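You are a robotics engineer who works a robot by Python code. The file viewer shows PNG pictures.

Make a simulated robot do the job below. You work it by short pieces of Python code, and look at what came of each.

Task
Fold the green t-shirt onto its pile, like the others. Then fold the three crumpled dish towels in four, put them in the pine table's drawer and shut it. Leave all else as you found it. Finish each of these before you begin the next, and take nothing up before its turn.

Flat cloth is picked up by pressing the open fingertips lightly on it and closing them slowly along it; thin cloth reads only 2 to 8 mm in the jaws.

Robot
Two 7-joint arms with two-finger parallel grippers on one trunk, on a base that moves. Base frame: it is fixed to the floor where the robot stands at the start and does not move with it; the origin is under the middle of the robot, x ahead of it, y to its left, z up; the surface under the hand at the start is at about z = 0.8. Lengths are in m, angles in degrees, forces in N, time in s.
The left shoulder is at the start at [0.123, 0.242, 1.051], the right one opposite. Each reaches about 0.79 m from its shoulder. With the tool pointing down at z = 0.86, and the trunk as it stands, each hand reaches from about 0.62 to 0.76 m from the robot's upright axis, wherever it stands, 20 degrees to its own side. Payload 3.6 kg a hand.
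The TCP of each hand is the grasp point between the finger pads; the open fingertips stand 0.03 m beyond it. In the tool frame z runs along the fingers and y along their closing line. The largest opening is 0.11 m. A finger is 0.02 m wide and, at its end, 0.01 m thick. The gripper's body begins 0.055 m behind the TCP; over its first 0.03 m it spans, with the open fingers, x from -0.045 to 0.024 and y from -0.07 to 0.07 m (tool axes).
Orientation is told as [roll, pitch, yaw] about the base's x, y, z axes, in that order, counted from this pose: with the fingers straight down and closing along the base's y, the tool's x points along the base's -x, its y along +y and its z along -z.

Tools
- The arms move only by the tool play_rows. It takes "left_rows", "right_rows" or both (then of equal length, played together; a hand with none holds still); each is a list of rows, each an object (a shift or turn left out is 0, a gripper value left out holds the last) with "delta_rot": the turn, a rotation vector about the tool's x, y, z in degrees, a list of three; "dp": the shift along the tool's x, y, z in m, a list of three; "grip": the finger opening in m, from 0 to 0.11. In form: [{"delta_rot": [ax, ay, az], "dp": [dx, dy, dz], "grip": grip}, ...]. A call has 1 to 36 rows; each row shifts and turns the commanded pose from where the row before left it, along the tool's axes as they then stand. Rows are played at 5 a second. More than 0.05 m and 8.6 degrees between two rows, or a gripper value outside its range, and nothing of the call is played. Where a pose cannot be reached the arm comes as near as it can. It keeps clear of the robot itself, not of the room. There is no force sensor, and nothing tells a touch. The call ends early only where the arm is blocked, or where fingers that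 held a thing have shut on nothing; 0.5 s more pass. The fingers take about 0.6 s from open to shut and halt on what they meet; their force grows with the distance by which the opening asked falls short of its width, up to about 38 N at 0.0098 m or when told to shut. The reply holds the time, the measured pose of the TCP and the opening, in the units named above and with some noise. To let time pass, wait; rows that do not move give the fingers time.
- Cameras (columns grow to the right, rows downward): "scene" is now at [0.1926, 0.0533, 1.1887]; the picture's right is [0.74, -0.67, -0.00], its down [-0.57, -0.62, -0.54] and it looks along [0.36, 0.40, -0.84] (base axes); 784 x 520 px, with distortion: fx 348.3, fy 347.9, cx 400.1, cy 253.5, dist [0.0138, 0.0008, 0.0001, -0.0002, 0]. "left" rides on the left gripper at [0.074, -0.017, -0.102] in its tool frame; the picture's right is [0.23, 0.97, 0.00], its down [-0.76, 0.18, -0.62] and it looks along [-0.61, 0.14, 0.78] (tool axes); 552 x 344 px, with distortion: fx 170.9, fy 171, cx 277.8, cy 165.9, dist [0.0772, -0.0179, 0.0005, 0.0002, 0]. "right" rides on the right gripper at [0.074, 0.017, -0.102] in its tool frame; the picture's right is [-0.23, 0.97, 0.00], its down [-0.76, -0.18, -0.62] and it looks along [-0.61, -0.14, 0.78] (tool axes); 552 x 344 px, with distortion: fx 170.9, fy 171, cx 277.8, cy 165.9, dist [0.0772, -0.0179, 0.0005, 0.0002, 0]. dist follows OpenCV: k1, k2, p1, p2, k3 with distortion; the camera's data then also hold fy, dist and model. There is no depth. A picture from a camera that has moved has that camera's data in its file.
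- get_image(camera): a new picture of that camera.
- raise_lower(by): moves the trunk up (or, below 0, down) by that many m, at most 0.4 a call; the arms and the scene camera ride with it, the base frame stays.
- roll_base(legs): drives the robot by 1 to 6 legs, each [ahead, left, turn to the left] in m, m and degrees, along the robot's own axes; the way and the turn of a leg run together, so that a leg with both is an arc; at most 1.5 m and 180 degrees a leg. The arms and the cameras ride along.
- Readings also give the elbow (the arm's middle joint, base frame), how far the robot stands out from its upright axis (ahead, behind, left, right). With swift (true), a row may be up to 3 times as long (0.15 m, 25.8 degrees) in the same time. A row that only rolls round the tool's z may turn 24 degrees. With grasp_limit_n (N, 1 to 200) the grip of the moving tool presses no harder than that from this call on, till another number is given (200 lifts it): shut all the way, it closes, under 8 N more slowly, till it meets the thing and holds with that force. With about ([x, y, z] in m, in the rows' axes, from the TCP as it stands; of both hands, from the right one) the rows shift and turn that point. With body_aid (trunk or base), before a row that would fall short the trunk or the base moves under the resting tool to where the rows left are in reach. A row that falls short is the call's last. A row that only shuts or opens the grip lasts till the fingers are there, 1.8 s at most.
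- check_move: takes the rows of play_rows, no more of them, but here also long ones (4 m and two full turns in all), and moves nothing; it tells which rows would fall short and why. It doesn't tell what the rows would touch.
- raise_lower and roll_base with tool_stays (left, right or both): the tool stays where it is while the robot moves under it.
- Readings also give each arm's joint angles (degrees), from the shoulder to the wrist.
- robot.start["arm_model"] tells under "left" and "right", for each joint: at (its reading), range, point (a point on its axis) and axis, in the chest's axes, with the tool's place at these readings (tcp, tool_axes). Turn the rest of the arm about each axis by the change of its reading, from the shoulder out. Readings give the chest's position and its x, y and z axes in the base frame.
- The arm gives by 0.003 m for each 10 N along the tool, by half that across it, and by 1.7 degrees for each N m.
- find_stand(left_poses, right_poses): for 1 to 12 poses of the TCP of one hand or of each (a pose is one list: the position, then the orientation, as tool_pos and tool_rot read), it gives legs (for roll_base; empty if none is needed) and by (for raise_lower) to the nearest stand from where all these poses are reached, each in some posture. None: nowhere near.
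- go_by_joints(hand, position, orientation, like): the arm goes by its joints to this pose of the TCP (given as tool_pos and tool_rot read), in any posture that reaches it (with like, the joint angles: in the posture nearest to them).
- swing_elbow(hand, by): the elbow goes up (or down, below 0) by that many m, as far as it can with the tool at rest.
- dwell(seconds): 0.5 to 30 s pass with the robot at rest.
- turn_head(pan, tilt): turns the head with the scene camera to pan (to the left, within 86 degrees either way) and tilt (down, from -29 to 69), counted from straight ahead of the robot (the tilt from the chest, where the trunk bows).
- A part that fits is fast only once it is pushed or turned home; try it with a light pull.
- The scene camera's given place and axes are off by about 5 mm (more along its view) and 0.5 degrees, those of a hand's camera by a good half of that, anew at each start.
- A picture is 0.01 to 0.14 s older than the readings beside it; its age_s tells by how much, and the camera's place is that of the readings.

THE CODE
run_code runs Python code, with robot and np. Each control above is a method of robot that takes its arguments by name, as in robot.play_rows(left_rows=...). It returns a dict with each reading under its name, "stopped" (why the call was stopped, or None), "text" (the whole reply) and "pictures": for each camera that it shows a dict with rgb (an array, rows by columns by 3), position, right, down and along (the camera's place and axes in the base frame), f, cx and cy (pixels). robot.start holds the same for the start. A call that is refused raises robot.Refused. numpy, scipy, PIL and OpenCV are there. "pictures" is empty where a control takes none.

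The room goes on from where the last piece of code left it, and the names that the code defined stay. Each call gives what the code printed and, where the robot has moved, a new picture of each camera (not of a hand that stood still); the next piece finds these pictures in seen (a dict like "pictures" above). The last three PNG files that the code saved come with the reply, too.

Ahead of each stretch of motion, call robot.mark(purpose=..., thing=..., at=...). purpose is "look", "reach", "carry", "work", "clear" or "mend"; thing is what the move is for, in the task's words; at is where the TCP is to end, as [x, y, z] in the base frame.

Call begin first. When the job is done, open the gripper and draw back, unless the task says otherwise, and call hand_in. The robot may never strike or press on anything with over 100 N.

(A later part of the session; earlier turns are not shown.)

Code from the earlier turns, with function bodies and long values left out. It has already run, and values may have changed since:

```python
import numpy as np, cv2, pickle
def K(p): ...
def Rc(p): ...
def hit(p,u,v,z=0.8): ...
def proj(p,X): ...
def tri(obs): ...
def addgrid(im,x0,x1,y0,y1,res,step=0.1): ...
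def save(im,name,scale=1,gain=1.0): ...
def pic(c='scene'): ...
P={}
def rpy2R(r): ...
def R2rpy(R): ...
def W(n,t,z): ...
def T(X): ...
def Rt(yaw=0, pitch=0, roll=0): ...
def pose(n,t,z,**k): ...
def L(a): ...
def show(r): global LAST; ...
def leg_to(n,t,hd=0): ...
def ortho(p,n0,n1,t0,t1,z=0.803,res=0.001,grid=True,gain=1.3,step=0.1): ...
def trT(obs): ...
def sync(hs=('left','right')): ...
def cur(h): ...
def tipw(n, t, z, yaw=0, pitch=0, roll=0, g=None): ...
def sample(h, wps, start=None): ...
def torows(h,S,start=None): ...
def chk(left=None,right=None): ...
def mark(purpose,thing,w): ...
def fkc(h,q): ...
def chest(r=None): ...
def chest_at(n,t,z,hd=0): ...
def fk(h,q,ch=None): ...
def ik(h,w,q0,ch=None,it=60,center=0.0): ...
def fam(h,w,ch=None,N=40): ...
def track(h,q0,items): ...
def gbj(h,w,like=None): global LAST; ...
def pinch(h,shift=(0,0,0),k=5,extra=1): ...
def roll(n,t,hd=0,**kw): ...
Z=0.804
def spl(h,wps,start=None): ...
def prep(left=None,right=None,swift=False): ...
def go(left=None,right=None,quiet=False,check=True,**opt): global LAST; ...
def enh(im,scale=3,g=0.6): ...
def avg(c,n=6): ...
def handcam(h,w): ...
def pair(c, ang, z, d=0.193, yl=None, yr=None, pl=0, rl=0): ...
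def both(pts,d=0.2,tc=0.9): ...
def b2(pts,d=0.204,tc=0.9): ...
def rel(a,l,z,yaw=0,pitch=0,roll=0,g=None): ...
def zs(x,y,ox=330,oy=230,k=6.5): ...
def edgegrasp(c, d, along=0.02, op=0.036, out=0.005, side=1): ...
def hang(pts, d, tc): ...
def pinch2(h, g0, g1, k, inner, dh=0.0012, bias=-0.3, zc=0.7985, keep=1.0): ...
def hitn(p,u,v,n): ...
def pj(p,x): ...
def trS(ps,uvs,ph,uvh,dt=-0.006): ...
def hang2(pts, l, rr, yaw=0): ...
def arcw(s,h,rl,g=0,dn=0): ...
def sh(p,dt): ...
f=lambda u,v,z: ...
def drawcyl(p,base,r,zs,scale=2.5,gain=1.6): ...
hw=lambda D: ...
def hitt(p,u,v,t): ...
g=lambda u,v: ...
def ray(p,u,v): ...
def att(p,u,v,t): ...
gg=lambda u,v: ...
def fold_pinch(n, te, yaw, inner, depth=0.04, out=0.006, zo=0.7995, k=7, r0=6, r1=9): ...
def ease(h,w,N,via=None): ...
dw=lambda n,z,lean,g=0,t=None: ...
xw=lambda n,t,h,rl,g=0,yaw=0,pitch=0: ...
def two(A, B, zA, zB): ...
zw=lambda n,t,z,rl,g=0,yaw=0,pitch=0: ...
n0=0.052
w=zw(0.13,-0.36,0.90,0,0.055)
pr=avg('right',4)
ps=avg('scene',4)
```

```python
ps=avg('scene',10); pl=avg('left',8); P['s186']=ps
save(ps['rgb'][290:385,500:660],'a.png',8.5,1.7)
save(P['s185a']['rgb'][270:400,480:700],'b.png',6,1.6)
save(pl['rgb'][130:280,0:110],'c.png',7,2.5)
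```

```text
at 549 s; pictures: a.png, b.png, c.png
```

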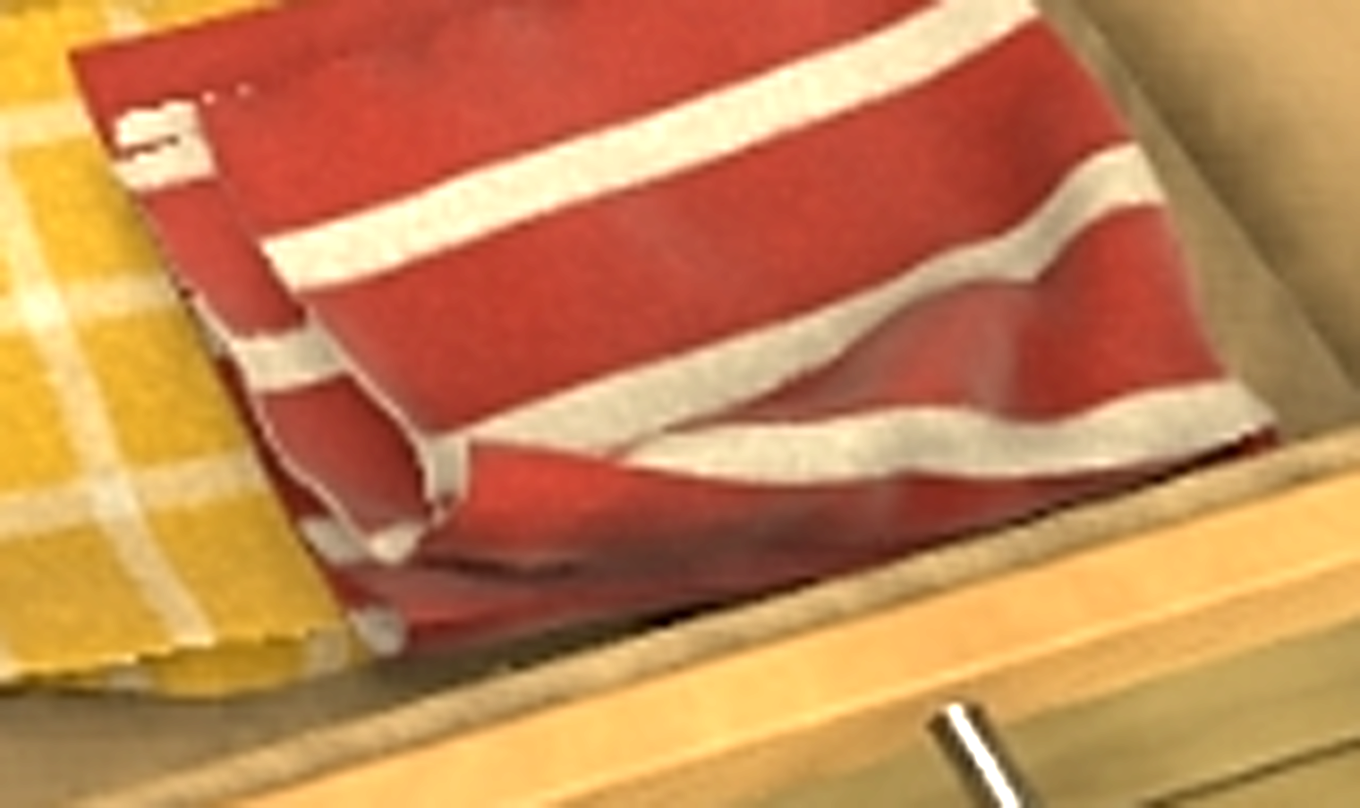

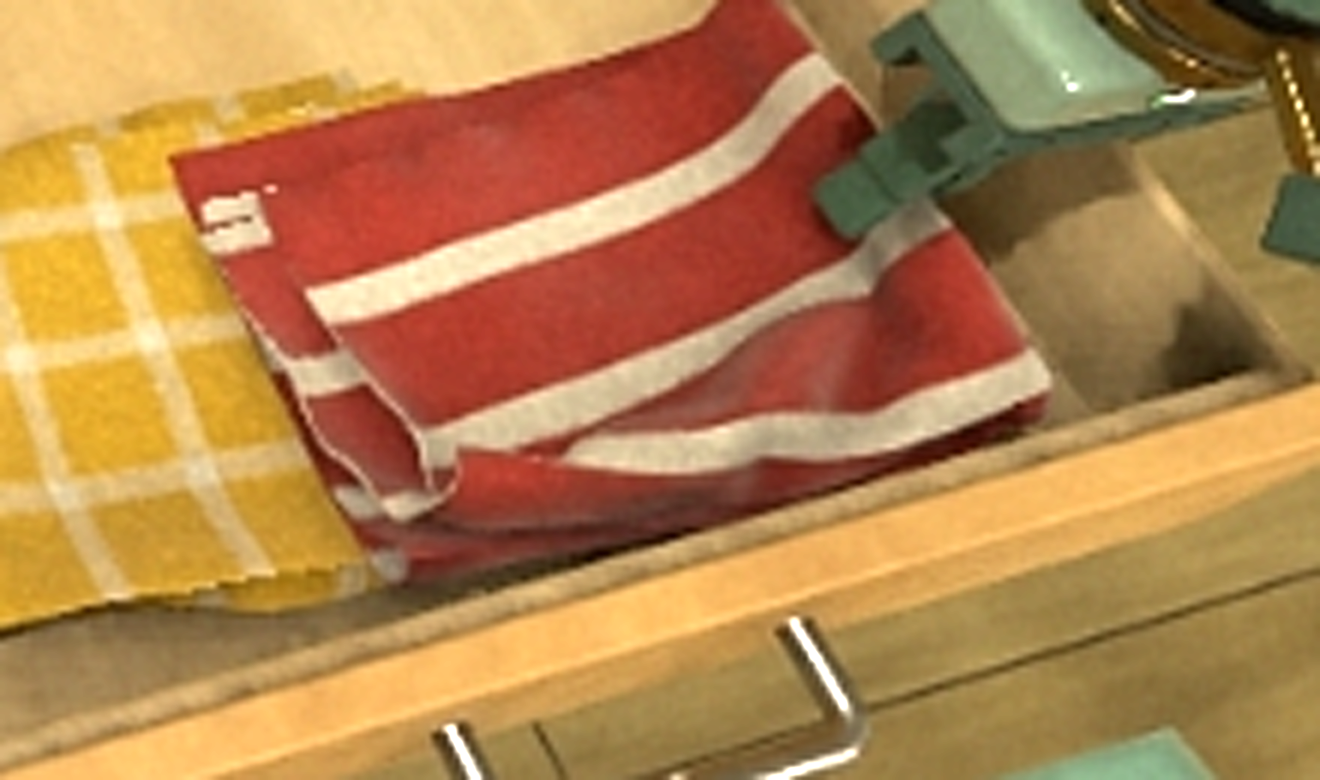

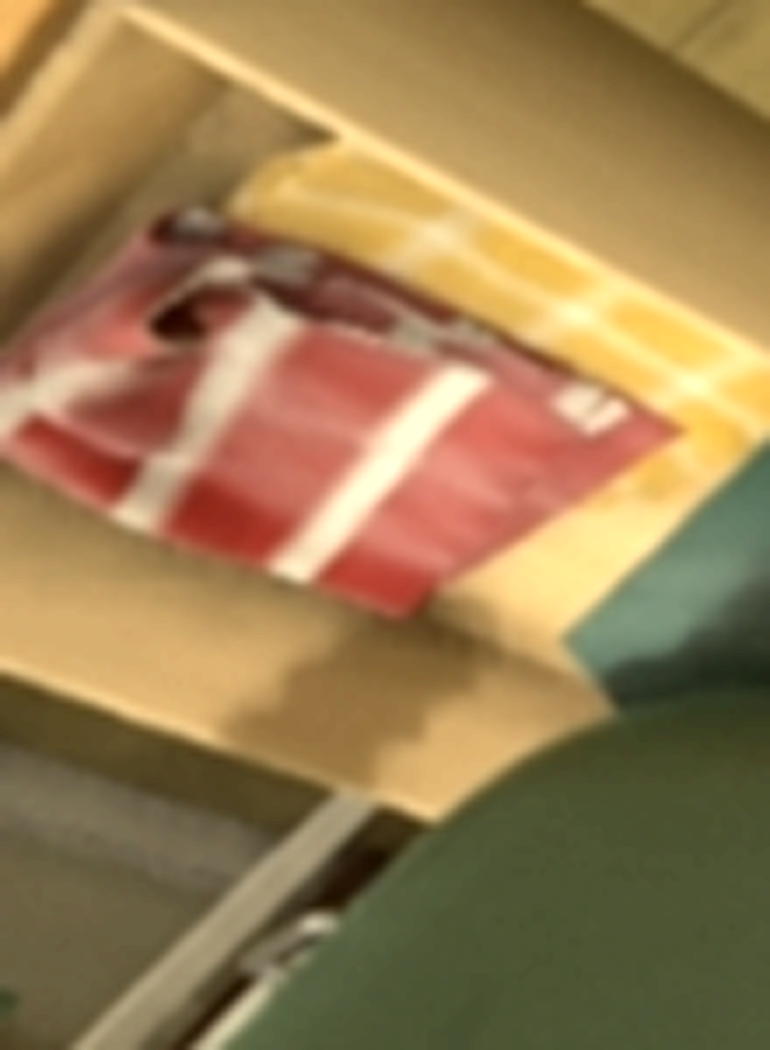

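```python
P['l186']=pl
print('tube top',trS(ps,(555,341.5),pl,(22.5,177.5),dt=-0.013))
print('stripe3 low',trS(ps,(500+395/8.5,290+543/8.5),pl,(235/7,130+268/7),dt=-0.013))
print('low tube end',trS(ps,(500+380/8.5,290+632/8.5),pl,(195/7,130+222/7),dt=-0.013))
print('far corner',trS(ps,(500+70/8.5,290+52/8.5),pl,(683/7,130+432/7),dt=-0.013))
print('stripe1 end',trS(ps,(500+278/8.5,290+265/8.5),pl,(468/7,130+374/7),dt=-0.013))
print('stripe2 end',trS(ps,(500+428/8.5,290+445/8.5),pl,(280/7,130+312/7),dt=-0.013))
```

```text
[ 0.0012 -0.2092  0.7385] [array([0.1, 1.7]), array([0.8, 1.1])]
tube top [ 0.0012 -0.2092  0.7385]
[-0.0063 -0.1983  0.7082] [array([-0. , -0.4]), array([-0.2, -0.3])]
stripe3 low [-0.0063 -0.1983  0.7082]
[-0.0239 -0.1856  0.7066] [array([-0. , -0.3]), array([-0.1, -0.2])]
low tube end [-0.0239 -0.1856  0.7066]
[ 0.1371 -0.1884  0.691 ] [array([-0. , -0.3]), array([-0.1, -0.2])]
far corner [ 0.1371 -0.1884  0.691 ]
[ 0.0674 -0.2101  0.6978] [array([-0.1, -0.8]), array([-0.3, -0.5])]
stripe1 end [ 0.0674 -0.2101  0.6978]
[ 0.0128 -0.2185  0.7052] [array([-0., -0.]), array([-0., -0.])]
stripe2 end [ 0.0128 -0.2185  0.7052]
at 549 s; pictures: none, as the robot has not moved
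```

```python
mark('mend','red dish towel crease',zw(-0.026,-0.226,0.716,0))
go(right=[(5,zw(0.045,-0.235,0.765,0,0.0)),(2,zw(0.032,-0.226,0.718,0,0.0)),(2,zw(0.0,-0.226,0.719,0,0.0)),(2,zw(-0.025,-0.226,0.716,0,0.0)),(3,zw(-0.02,-0.226,0.80,0,0.0)),(5,zw(0.16,-0.29,0.90,0,0.04))])
ps=avg('scene',6); pl=avg('left',6); P['s188']=ps;P['l188']=pl
save(ps['rgb'][270:400,440:680],'a.png',5.5,1.6)
save(pl['rgb'][130:280,0:110],'c.png',7,2.5)
```

```text
left ntz [0.1508 0.5169 1.0104] ypr [-45.6  -0.    0.2] open 0.0391 q [80.2, 69.1, -81.0, 112.7, 116.2, -105.6, 31.3] elb [-0.0781  0.6939  1.218 ]
right ntz [ 0.1599 -0.2893  0.9302] ypr [ 0.3 -0.2  0.2] open 0.0403 q [44.2, 68.9, -47.9, 93.1, 104.9, -101.4, 49.6] elb [-0.1191 -0.3534  1.1589]
t 553.9 base nt [-0.2679  0.1735] hd -0.5 chest [-0.2349  0.1718  1.2519] bow 5.5 travel [-0.365, 0.398] out [0.49, 0.3, 0.59, 0.59] stopped None
right 20 rows, meas-cmd [-0.1  0.7  0.2]
at 554 s; pictures: scene, right, a.png, c.png
```

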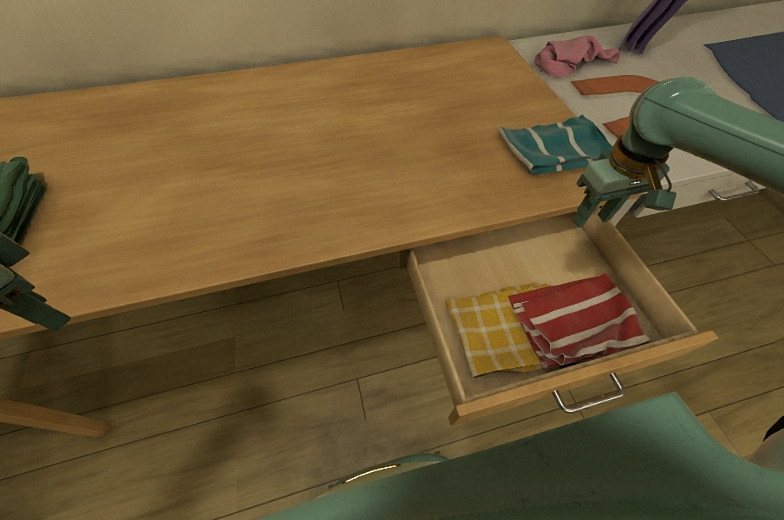

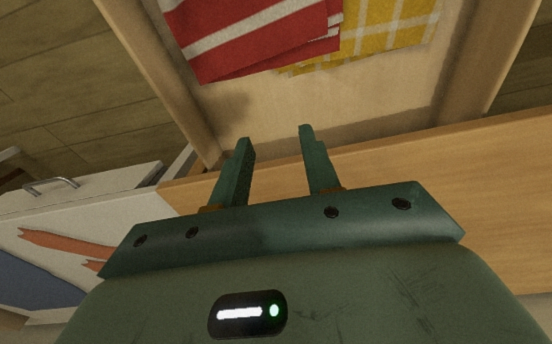

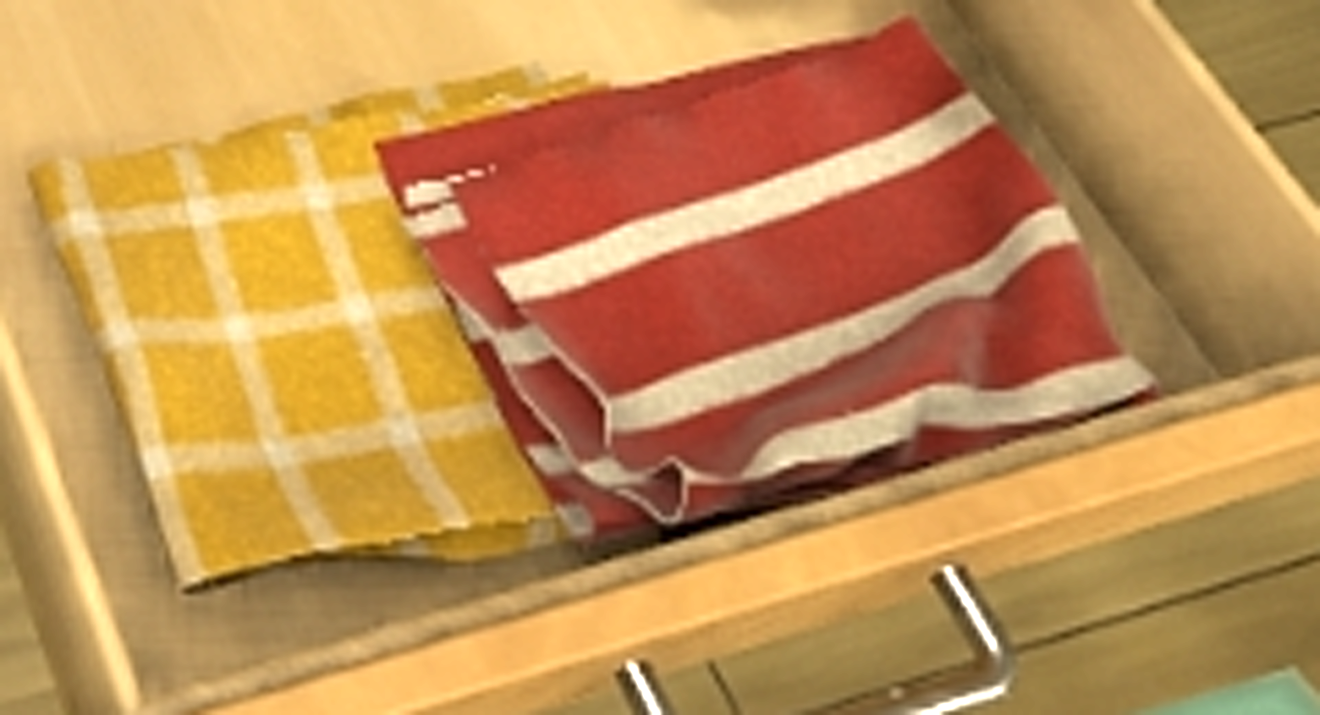

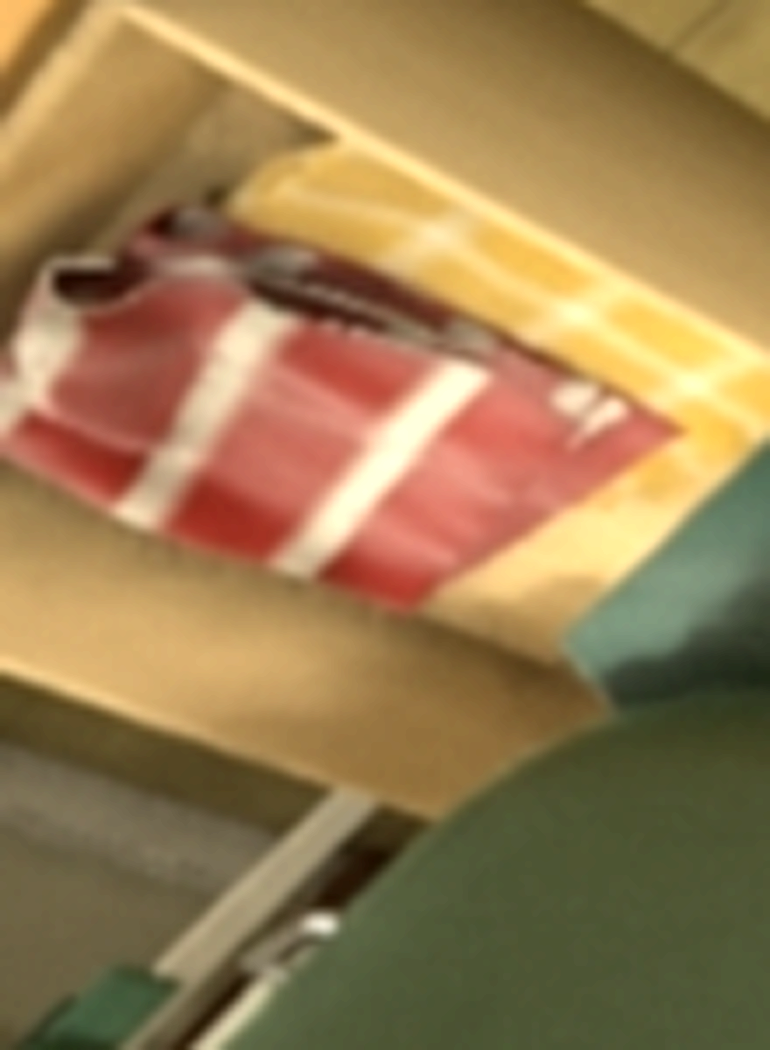

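```python
wt=tipw(0.459,-0.334,0.872,0,0,-4,0.06)
mark('reach','teal dish towel',wt)
roll(-0.02,0.195)
go(right=ease('right',wt,5))
pr=avg('right',4); P['r189']=pr; P['s189']=avg('scene',3)
save(ortho(pr,0.34,0.60,-0.58,-0.24,z=0.815,res=0.0004,step=0.02,gain=1.4),'a.png')
```

```text
left ntz [0.3962 0.5432 1.0102] ypr [-45.2  -0.    0.1] open 0.0391 q [80.2, 69.1, -81.0, 112.7, 116.2, -105.6, 31.3] elb [0.1661 0.7184 1.218 ]
right ntz [ 0.4126 -0.2629  0.9298] ypr [ 0.7 -0.2  0.1] open 0.0403 q [44.2, 68.9, -47.9, 93.2, 104.7, -101.3, 49.6] elb [ 0.1332 -0.3298  1.1589]
t 557.3 base nt [-0.0193  0.1975] hd 0.2 chest [0.0138 0.1945 1.2517] bow 5.5 travel [-0.365, 0.398] out [0.49, 0.31, 0.59, 0.59] stopped None
left ntz [0.396  0.5434 1.0101] ypr [-45.1  -0.    0.1] open 0.0391 q [80.2, 69.1, -81.0, 112.7, 116.2, -105.6, 31.3] elb [0.1661 0.7184 1.218 ]
right ntz [ 0.4582 -0.3319  0.9019] ypr [ 0.1 -0.1 -4. ] open 0.0609 q [49.3, 59.3, -47.1, 68.9, 96.4, -100.6, 33.9] elb [ 0.1725 -0.3031  1.1359]
t 559.3 base nt [-0.0195  0.1974] hd 0.2 chest [0.0136 0.1947 1.2517] bow 5.5 travel [-0.365, 0.398] out [0.53, 0.31, 0.59, 0.58] stopped None
right 5 rows, meas-cmd [-0.8  0.  -0. ]
at 559 s; pictures: scene, right, left, a.png
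```

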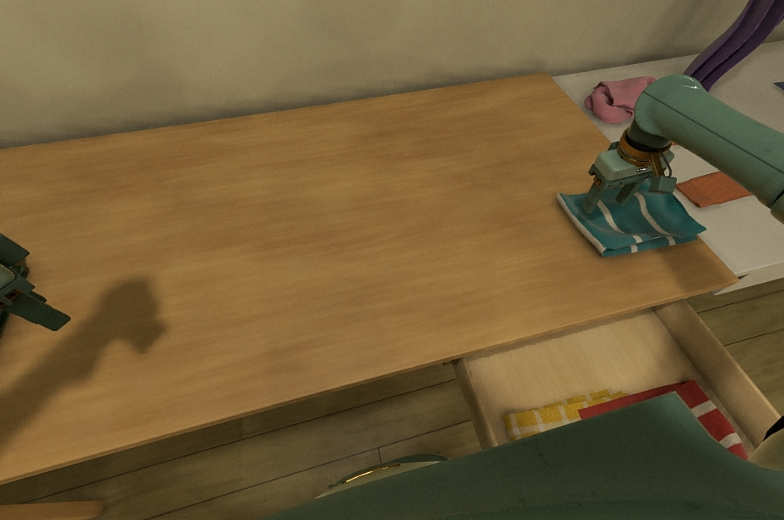

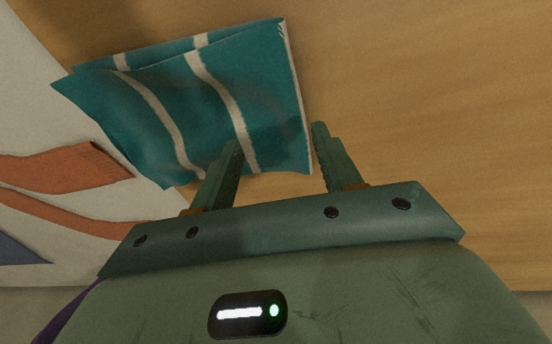

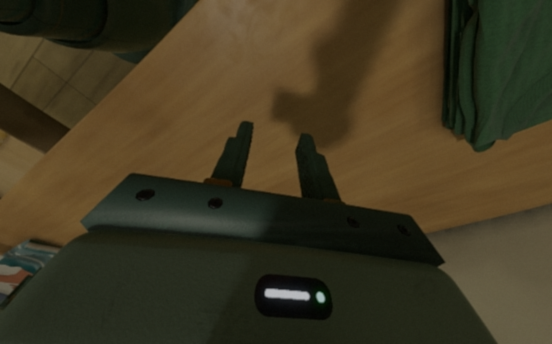

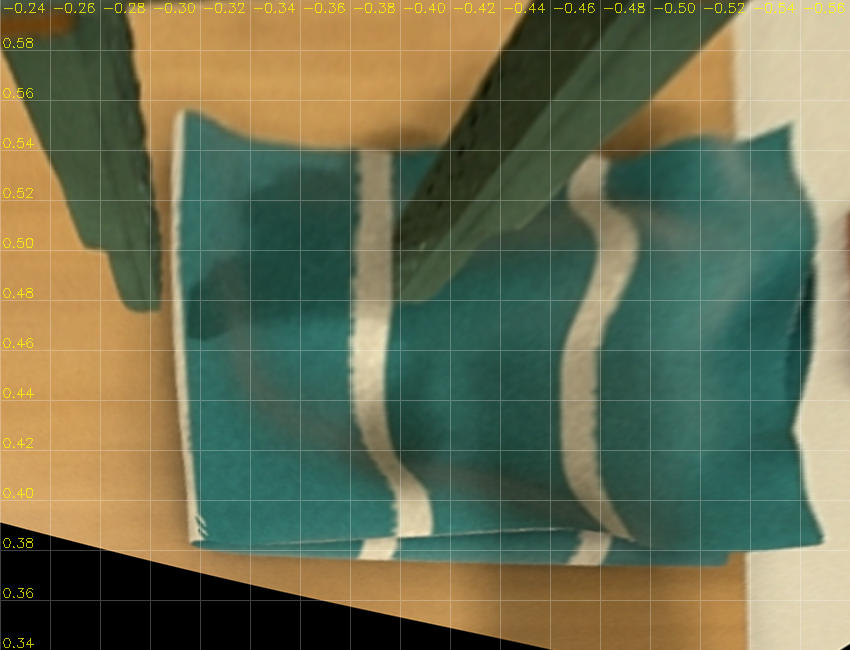

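```python
a,b,S=fold_pinch(0.461,-0.310,0,-1,depth=0.052,out=0.006,k=8,r0=5,r1=8,zo=0.7995)
a=tipw(0.461,-0.333,0.842,0,0,-5,0.058)
mark('reach','teal dish towel',b)
go(right=[(2,a),(3,b)],quiet=True)
r=go(right=S)
P['r190']=avg('right',2)
assert r['right_opening']>0.003
mark('carry','teal dish towel',zw(0.168,-0.06,0.72,0))
go(right=[(2,tipw(0.461,-0.363,Z+0.025,0,0,-8,0)),(3,tipw(0.459,-0.38,Z+0.10,0,0,-6,0)),(3,tipw(0.452,-0.395,Z+0.18,0,0,-3,0)),(4,tipw(0.425,-0.385,Z+0.25,0,0,0,0))])
P['s190']=avg('scene',1);P['r190b']=avg('right',1)
save(P['r190']['rgb'],'a.png',2.0,1.4);save(P['s190']['rgb'][40:340,484:784],'b.png',3.3,1.4)
```

```text
left ntz [0.3956 0.5443 1.0101] ypr [-45.1  -0.    0.1] open 0.0391 q [80.2, 69.1, -81.0, 112.7, 116.2, -105.6, 31.3] elb [0.1661 0.7184 1.218 ]
right ntz [ 0.4611 -0.3567  0.8338] ypr [ 0.1 -0.  -7.8] open 0.0037 q [47.4, 51.9, -47.9, 53.7, 84.9, -88.3, 22.5] elb [ 0.1892 -0.2786  1.1079]
t 562.5 base nt [-0.0194  0.1974] hd 0.2 chest [0.0133 0.1959 1.252 ] bow 5.5 travel [-0.365, 0.398] out [0.53, 0.31, 0.59, 0.6] stopped None
right 9 rows, meas-cmd [0.1 1.1 3.9]
left ntz [0.3961 0.5432 1.0101] ypr [-45.2  -0.    0.1] open 0.0391 q [80.2, 69.1, -81.0, 112.7, 116.2, -105.6, 31.3] elb [0.1661 0.7184 1.218 ]
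right ntz [ 0.4242 -0.3844  1.084 ] ypr [ 0.1  0.1 -0.2] open 0.0036 q [65.5, 72.4, -43.8, 73.7, 123.7, -130.8, 43.7] elb [ 0.145  -0.3372  1.212 ]
t 565.4 base nt [-0.0195  0.1974] hd 0.2 chest [0.0138 0.1948 1.2518] bow 5.5 travel [-0.365, 0.398] out [0.5, 0.31, 0.59, 0.64] stopped None
right 12 rows, meas-cmd [-0.8  0.6  0. ]
at 566 s; pictures: scene, right, a.png, b.png
```

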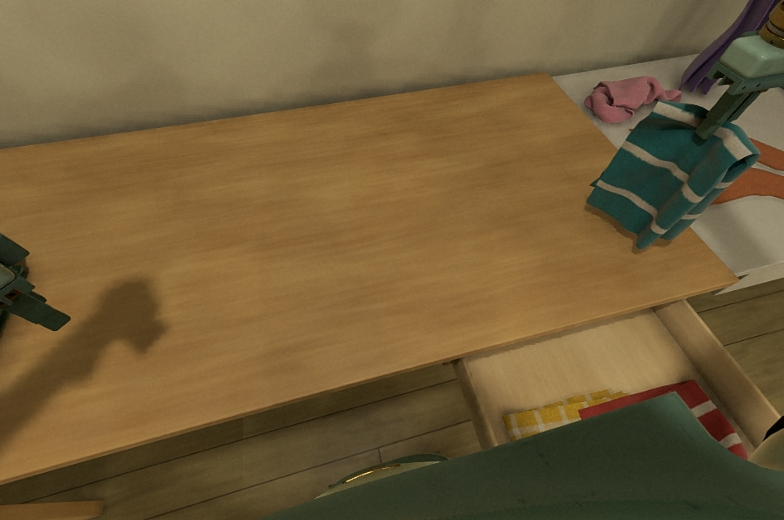

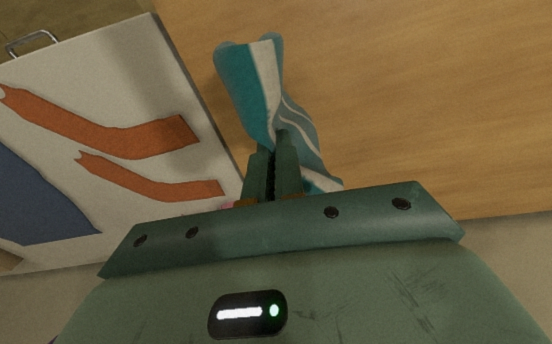

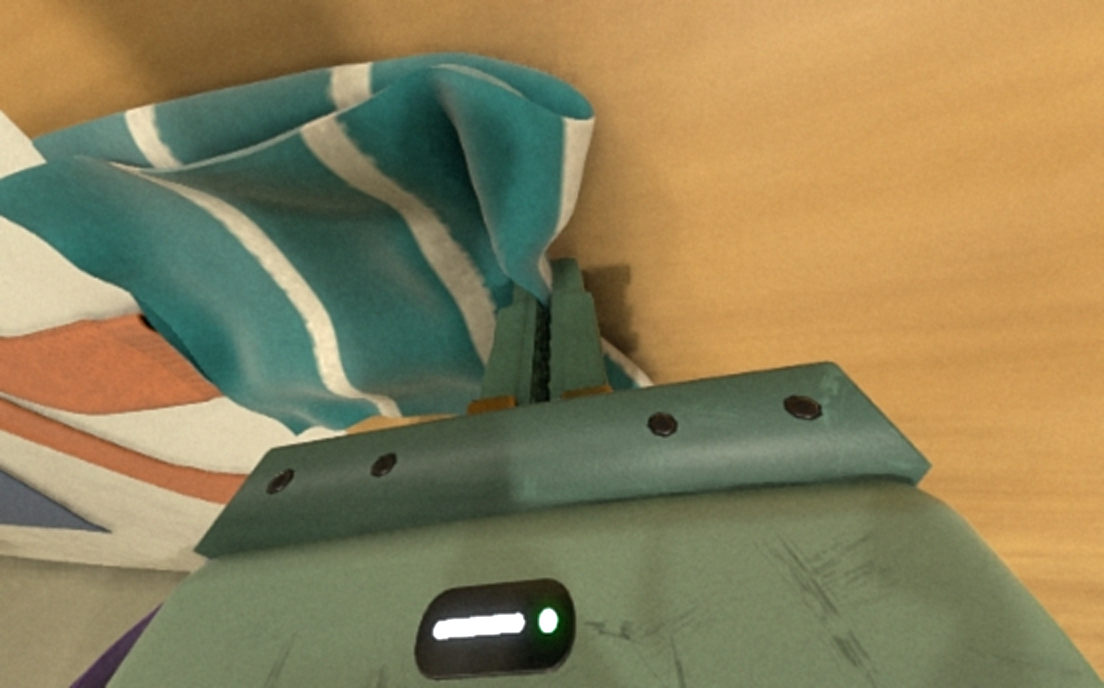

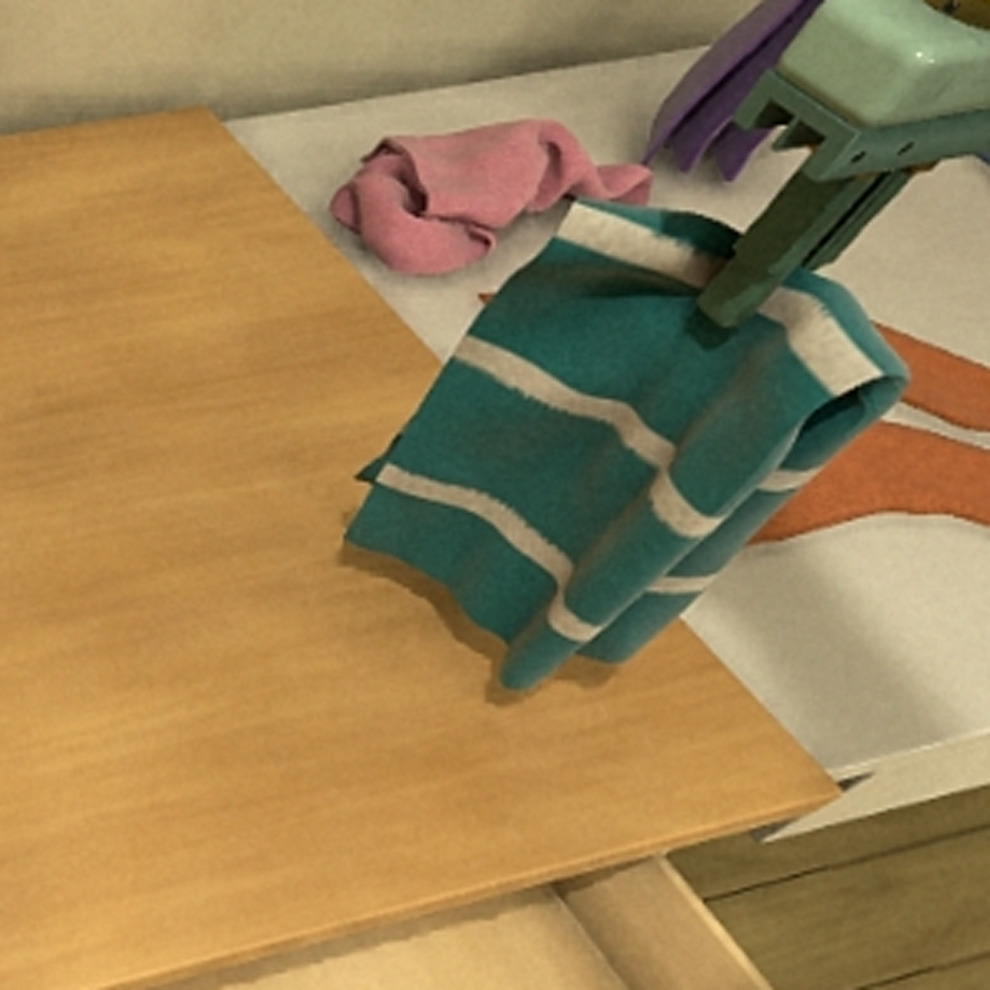

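```python
roll(-0.275,0.19)
P['s191']=avg('scene',1);P['r191']=avg('right',1)
save(P['s191']['rgb'][100:430,420:784],'a.png',3.2,1.4);save(P['r191']['rgb'],'b.png',2.5,1.4)
```

```text
left ntz [0.1429 0.534  1.0099] ypr [-45.3  -0.1   0.1] open 0.0391 q [80.2, 69.1, -81.0, 112.7, 116.2, -105.6, 31.3] elb [-0.0877  0.7099  1.218 ]
right ntz [ 0.1682 -0.3941  1.0836] ypr [-0.1 -0.  -0.1] open 0.0036 q [65.6, 72.2, -43.8, 73.5, 123.7, -130.8, 43.6] elb [-0.1111 -0.346   1.2111]
t 570.1 base nt [-0.2789  0.1872] hd -0.0 chest [-0.2407  0.1867  1.2518] bow 5.5 travel [-0.365, 0.398] out [0.5, 0.31, 0.59, 0.64] stopped None
at 570 s; pictures: scene, right, left, a.png, b.png
```

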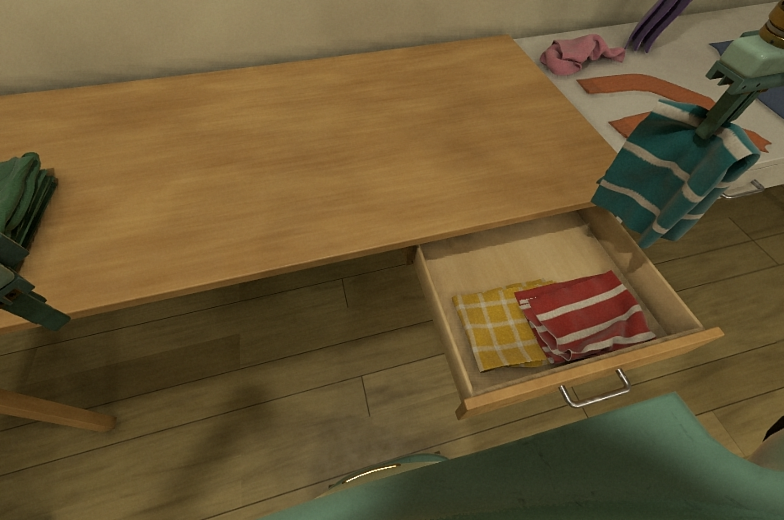

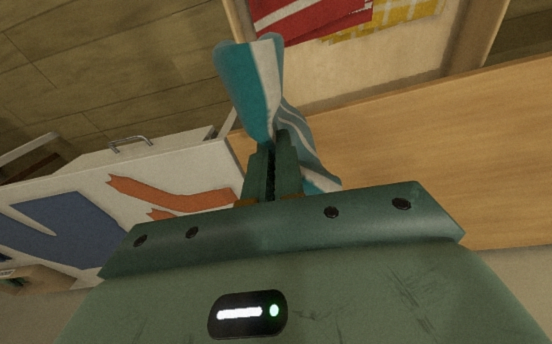

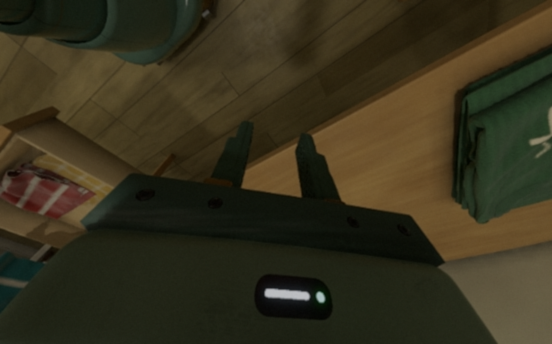

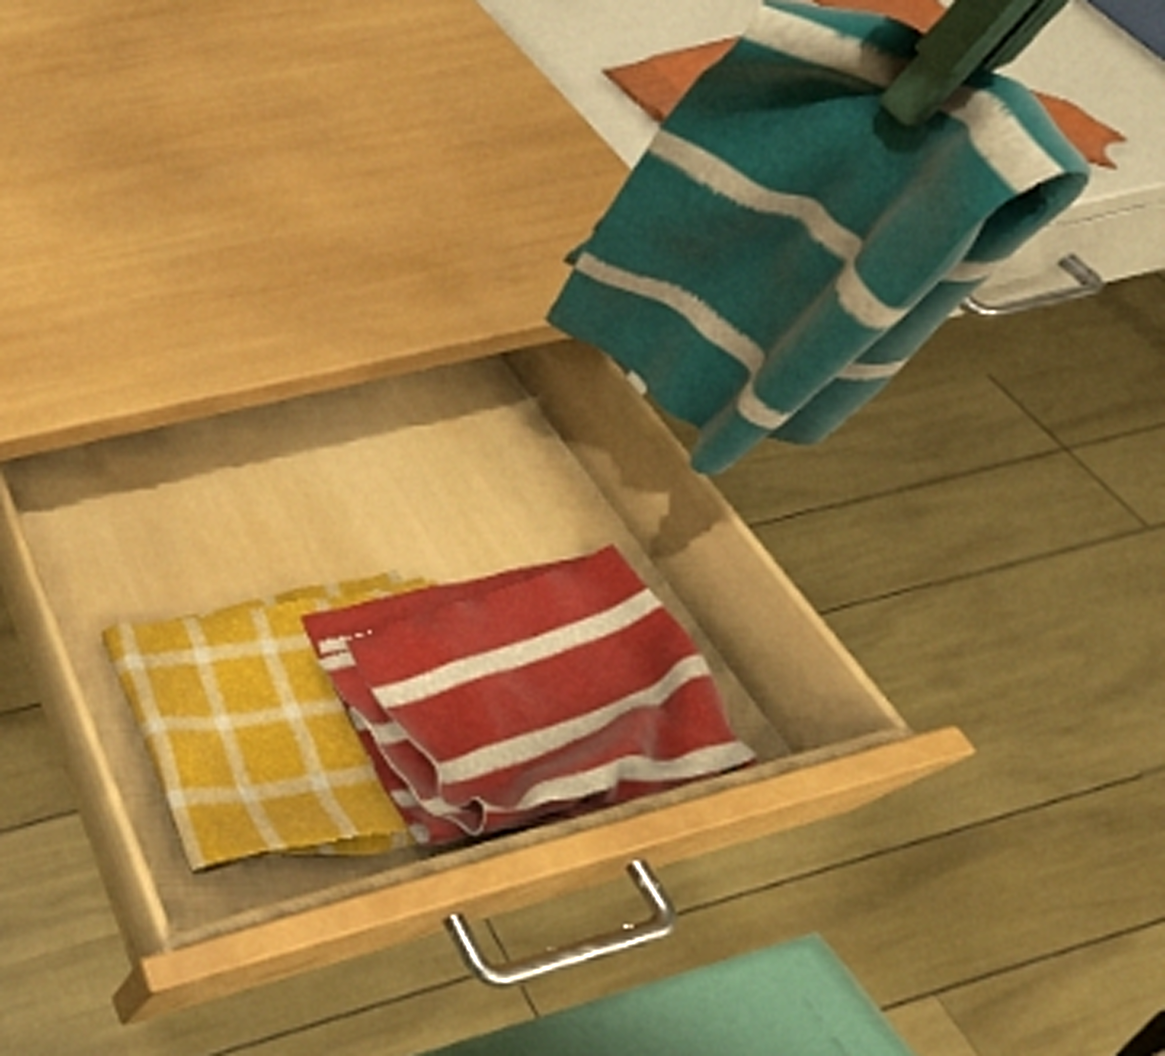

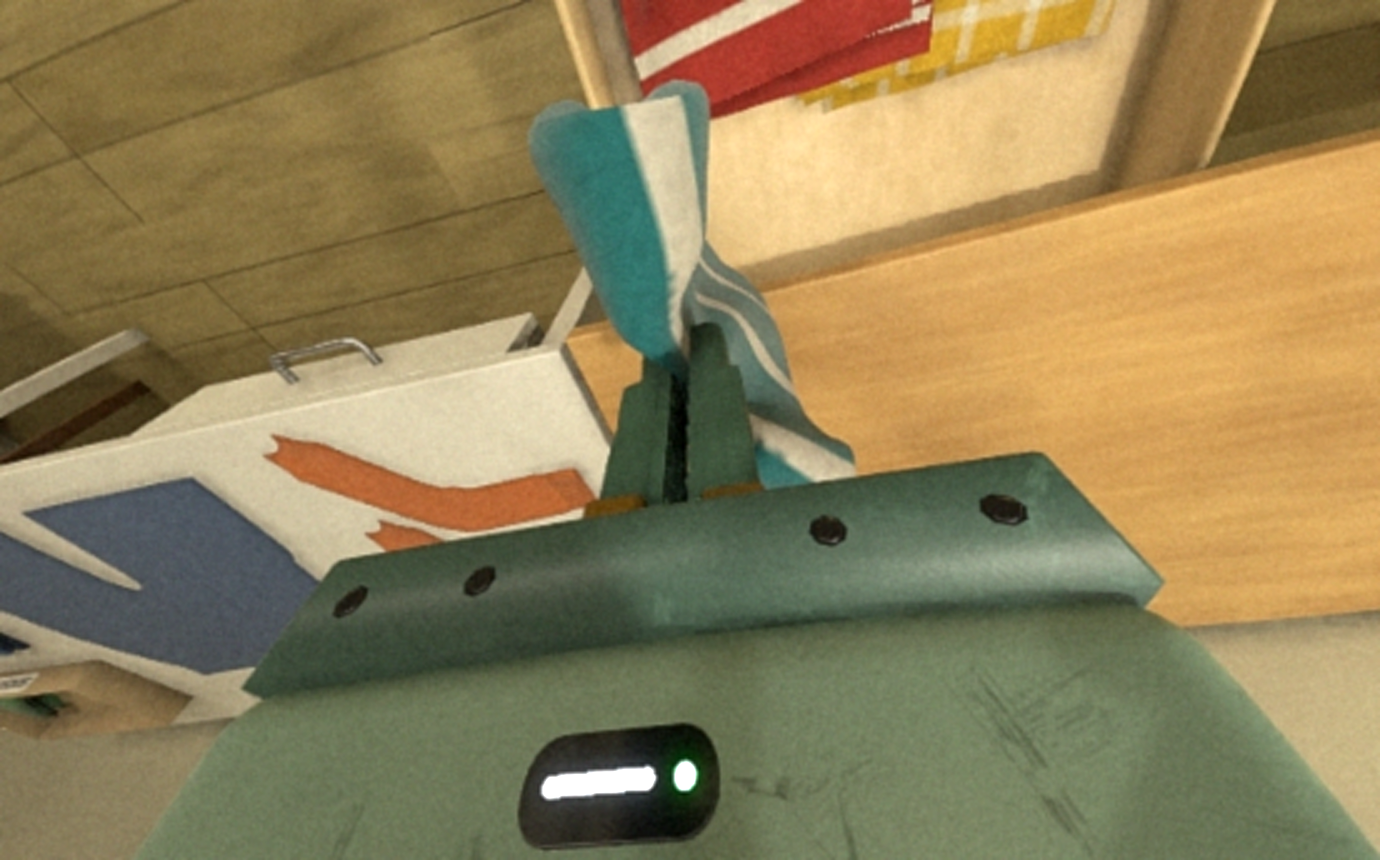

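```python
ps=P['s191'];pr=P['r191']
print('lead tube',trS(ps,(640,246),pr,(680/2.5,86/2.5),dt=-0.01))
print('far fold corner',trS(ps,(420+765/3.2,100+5/3.2),pr,(853/2.5,455/2.5),dt=-0.01))
for z in (0.815,0.83,0.85): print(z,[np.round(T(hit(ps,u,v,z)),3) for u,v in [(591,200),(596.6,181),(676,238)]])
print('table edge',[np.round(T(hit(pr,u/2.5,v/2.5,0.802)),3) for u,v in [(800,292),(1370,137)]])
print('left wall floor',np.round(T(hit(pr,1102/2.5,172/2.5,0.681)),3),'red far',np.round(T(hit(pr,929/2.5,52/2.5,0.691)),3))
```

```text
[ 0.1052 -0.389   0.84  ] [array([0.6, 0.4]), array([0.5, 0.9])]
lead tube [ 0.1052 -0.389   0.84  ]
[ 0.217  -0.3462  1.0757] [array([0.1, 3.2]), array([1.4, 4.9])]
far fold corner [ 0.217  -0.3462  1.0757]
0.815 [array([ 0.254, -0.378,  0.815]), array([ 0.303, -0.422,  0.815]), array([ 0.117, -0.486,  0.815])]
0.83 [array([ 0.243, -0.363,  0.83 ]), array([ 0.291, -0.407,  0.83 ]), array([ 0.11 , -0.469,  0.83 ])]
0.85 [array([ 0.229, -0.345,  0.85 ]), array([ 0.276, -0.387,  0.85 ]), array([ 0.1  , -0.446,  0.85 ])]
table edge [array([ 0.273, -0.32 ,  0.802]), array([0.254, 0.081, 0.802])]
left wall floor [ 0.278 -0.005  0.681] red far [ 0.138 -0.183  0.691]
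at 570 s; pictures: none, as the robot has not moved
```

```python
go(right=[(2,zw(0.158,-0.368,1.02,0)),(3,zw(0.158,-0.362,0.945,0)),(2,zw(0.160,-0.338,0.910,-1)),(2,zw(0.164,-0.283,0.897,-5)),(2,zw(0.167,-0.225,0.88,-10)),(2,zw(0.169,-0.17,0.848,-15)),(2,zw(0.171,-0.125,0.805,-18))])
P['s193']=avg('scene',2);P['r193']=pic('right');P['l193']=avg('left',3)
save(P['s193']['rgb'][200:440,400:740],'a.png',4,1.4);save(P['r193']['rgb'],'b.png',2.5,1.4);save(P['l193']['rgb'][130:320,0:130],'c.png',5.5,2.3)
```

```text
left ntz [0.1424 0.5338 1.0103] ypr [-45.4  -0.    0.1] open 0.0391 q [80.2, 69.1, -81.0, 112.7, 116.2, -105.6, 31.3] elb [-0.0877  0.7099  1.218 ]
right ntz [ 0.171  -0.1158  0.8334] ypr [ -0.2  -0.  -17.9] open 0.0036 q [47.6, 41.7, -65.3, 92.4, 81.8, -116.1, 84.8] elb [-0.0445 -0.2428  1.073 ]
t 575.4 base nt [-0.2788  0.1872] hd -0.0 chest [-0.2413  0.1865  1.2518] bow 5.5 travel [-0.365, 0.398] out [0.5, 0.31, 0.59, 0.51] stopped None
right 15 rows, meas-cmd [-0.  -0.1 -0.1]
at 576 s; pictures: scene, right, a.png, b.png, c.png
```

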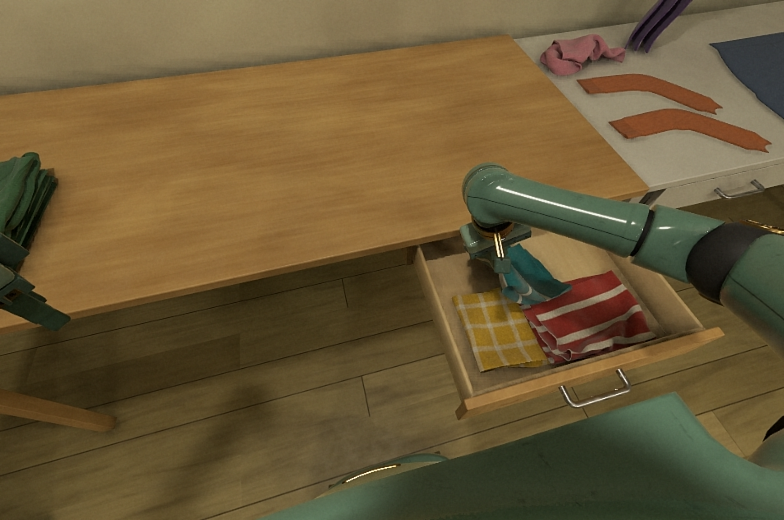

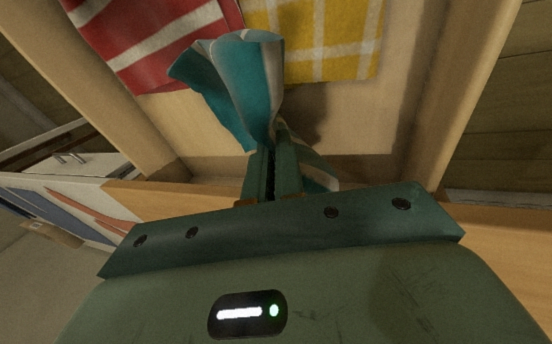

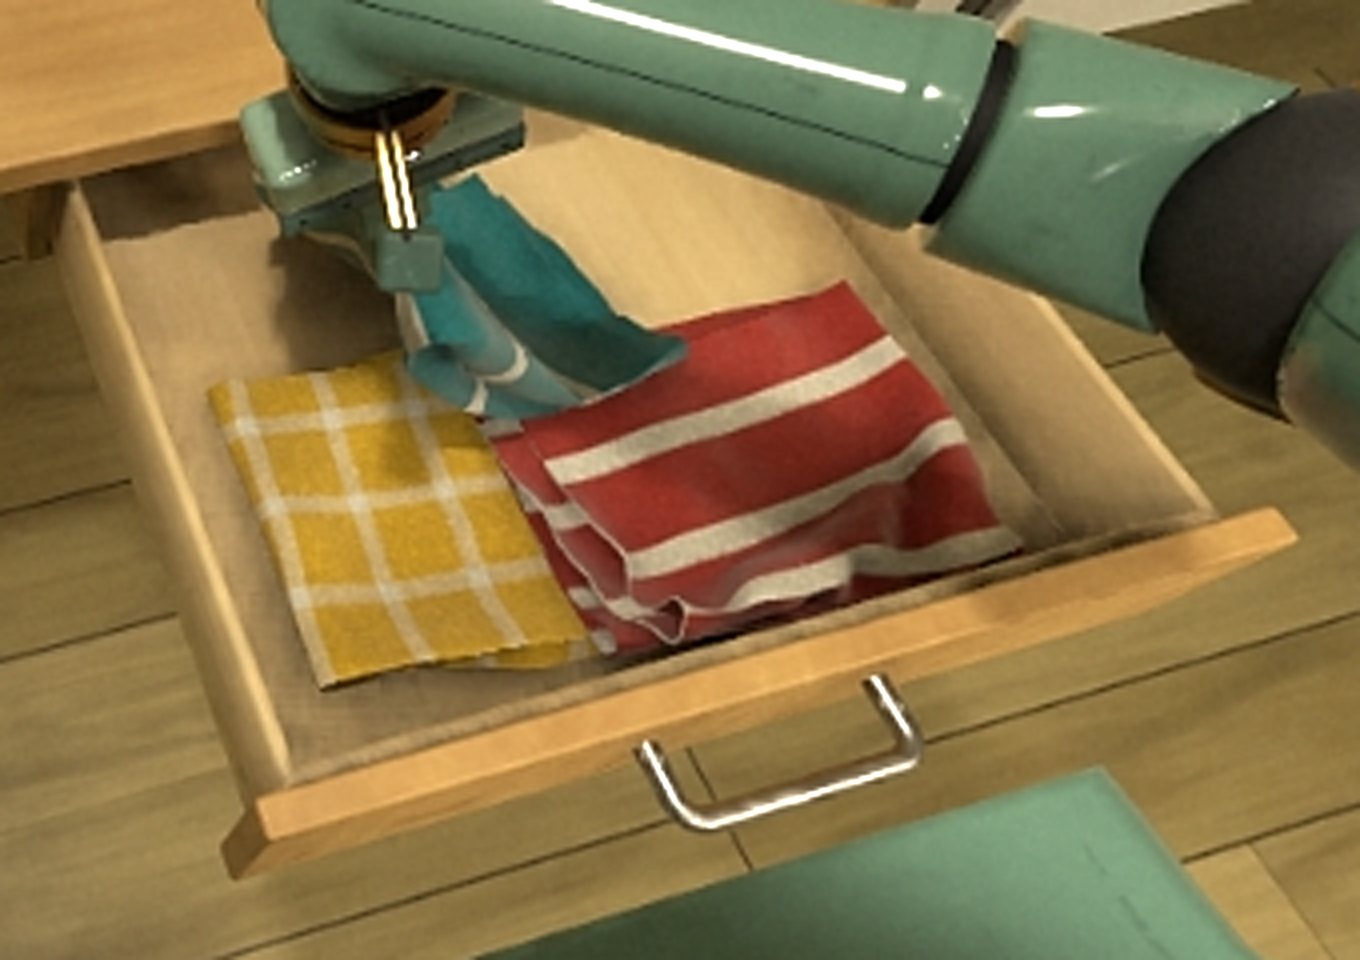

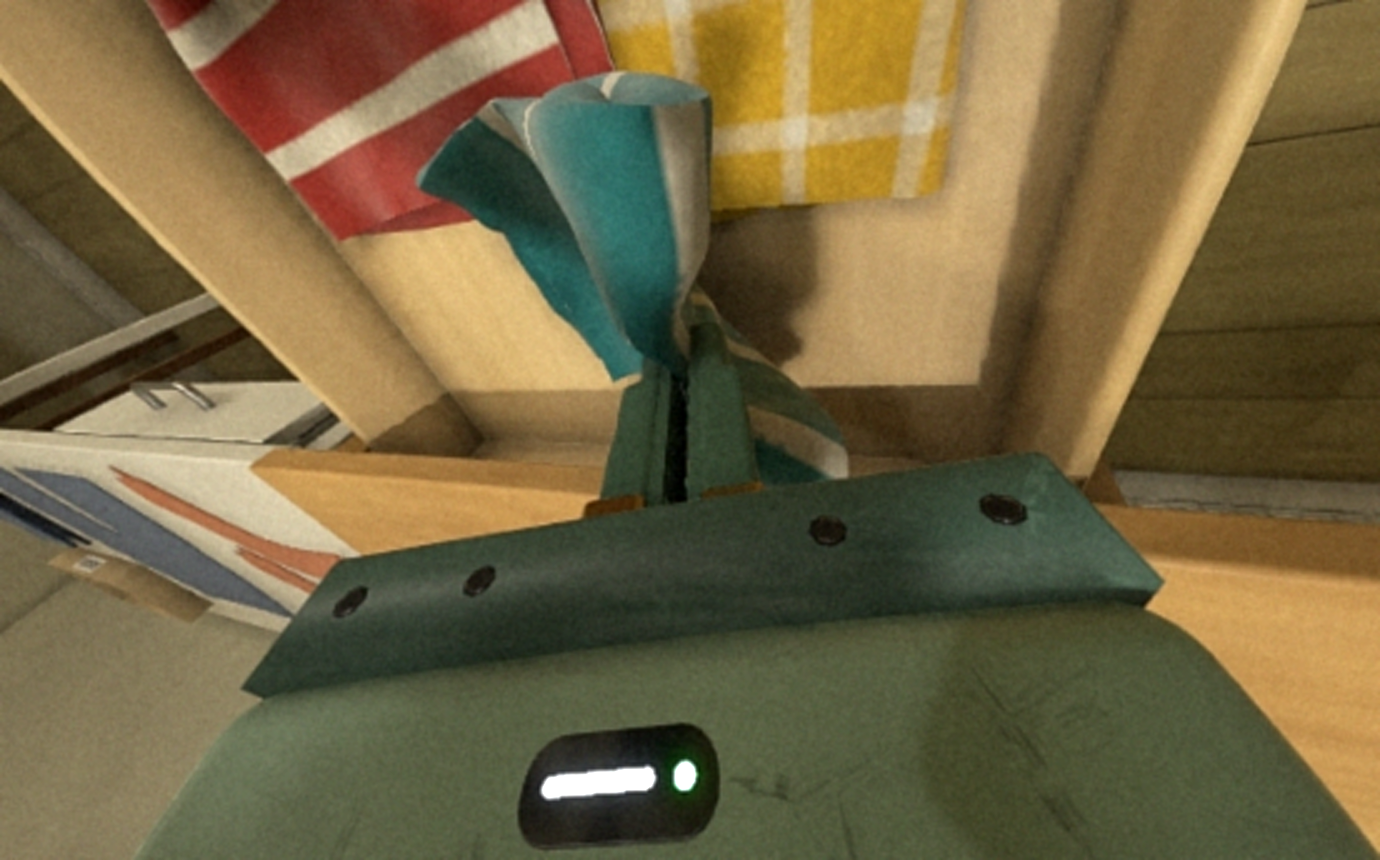

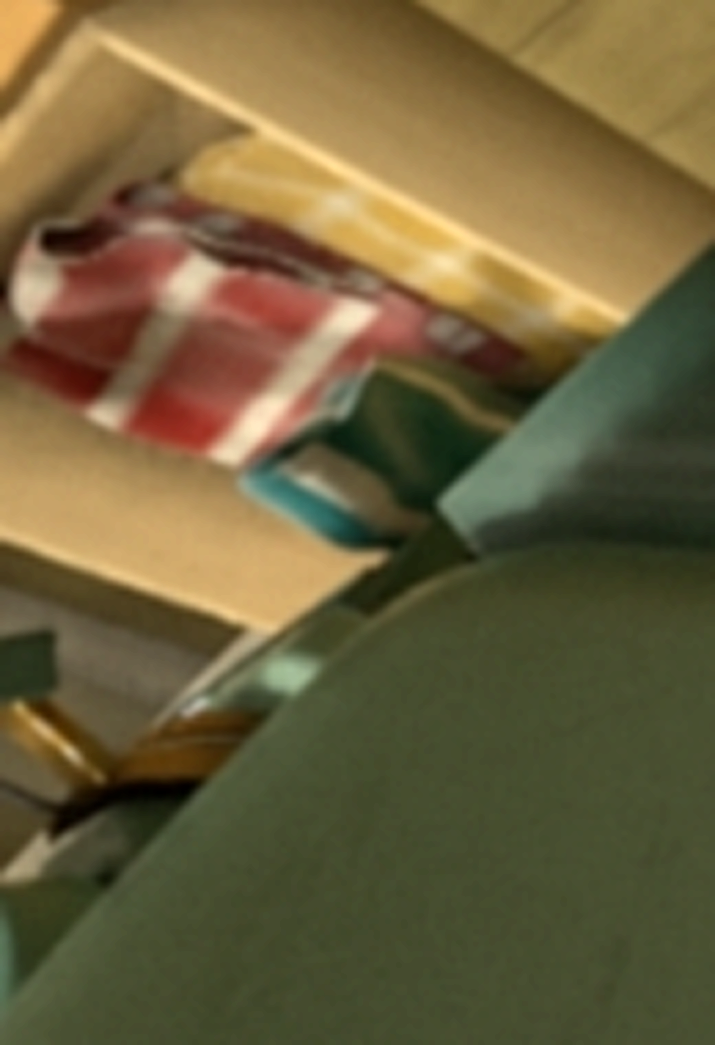

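```python
ps=P['s193']
print([np.round(T(hit(ps,400+u/4,200+v/4,z)),3) for u,v,z in [(478,178,0.688),(688,345,0.715),(600,290,0.69)]])
go(right=[(2,zw(0.171,-0.098,0.765,-18)),(2,zw(0.170,-0.074,0.73,-16)),(2,zw(0.169,-0.06,0.712,-13))])
P['s194']=avg('scene',3);P['r194']=avg('right',3)
save(P['s194']['rgb'][200:400,400:680],'a.png',4.8,1.4);save(P['r194']['rgb'],'b.png',2.5,1.5)
```

```text
[array([ 0.257, -0.247,  0.688]), array([ 0.108, -0.292,  0.715]), array([ 0.164, -0.279,  0.69 ])]
left ntz [0.1425 0.5341 1.0102] ypr [-45.3  -0.    0.1] open 0.0391 q [80.2, 69.1, -81.0, 112.7, 116.2, -105.6, 31.3] elb [-0.0877  0.7099  1.218 ]
right ntz [ 0.1687 -0.0535  0.7412] ypr [ -0.   -0.1 -13.3] open 0.0036 q [42.7, 29.0, -67.7, 75.9, 68.6, -99.3, 76.7] elb [-0.0388 -0.1822  1.0289]
t 577.3 base nt [-0.2788  0.1872] hd -0.0 chest [-0.2412  0.1868  1.2518] bow 5.5 travel [-0.365, 0.398] out [0.5, 0.31, 0.59, 0.45] stopped None
right 6 rows, meas-cmd [-0.3 -0.2 -0. ]
at 577 s; pictures: scene, right, a.png, b.png
```

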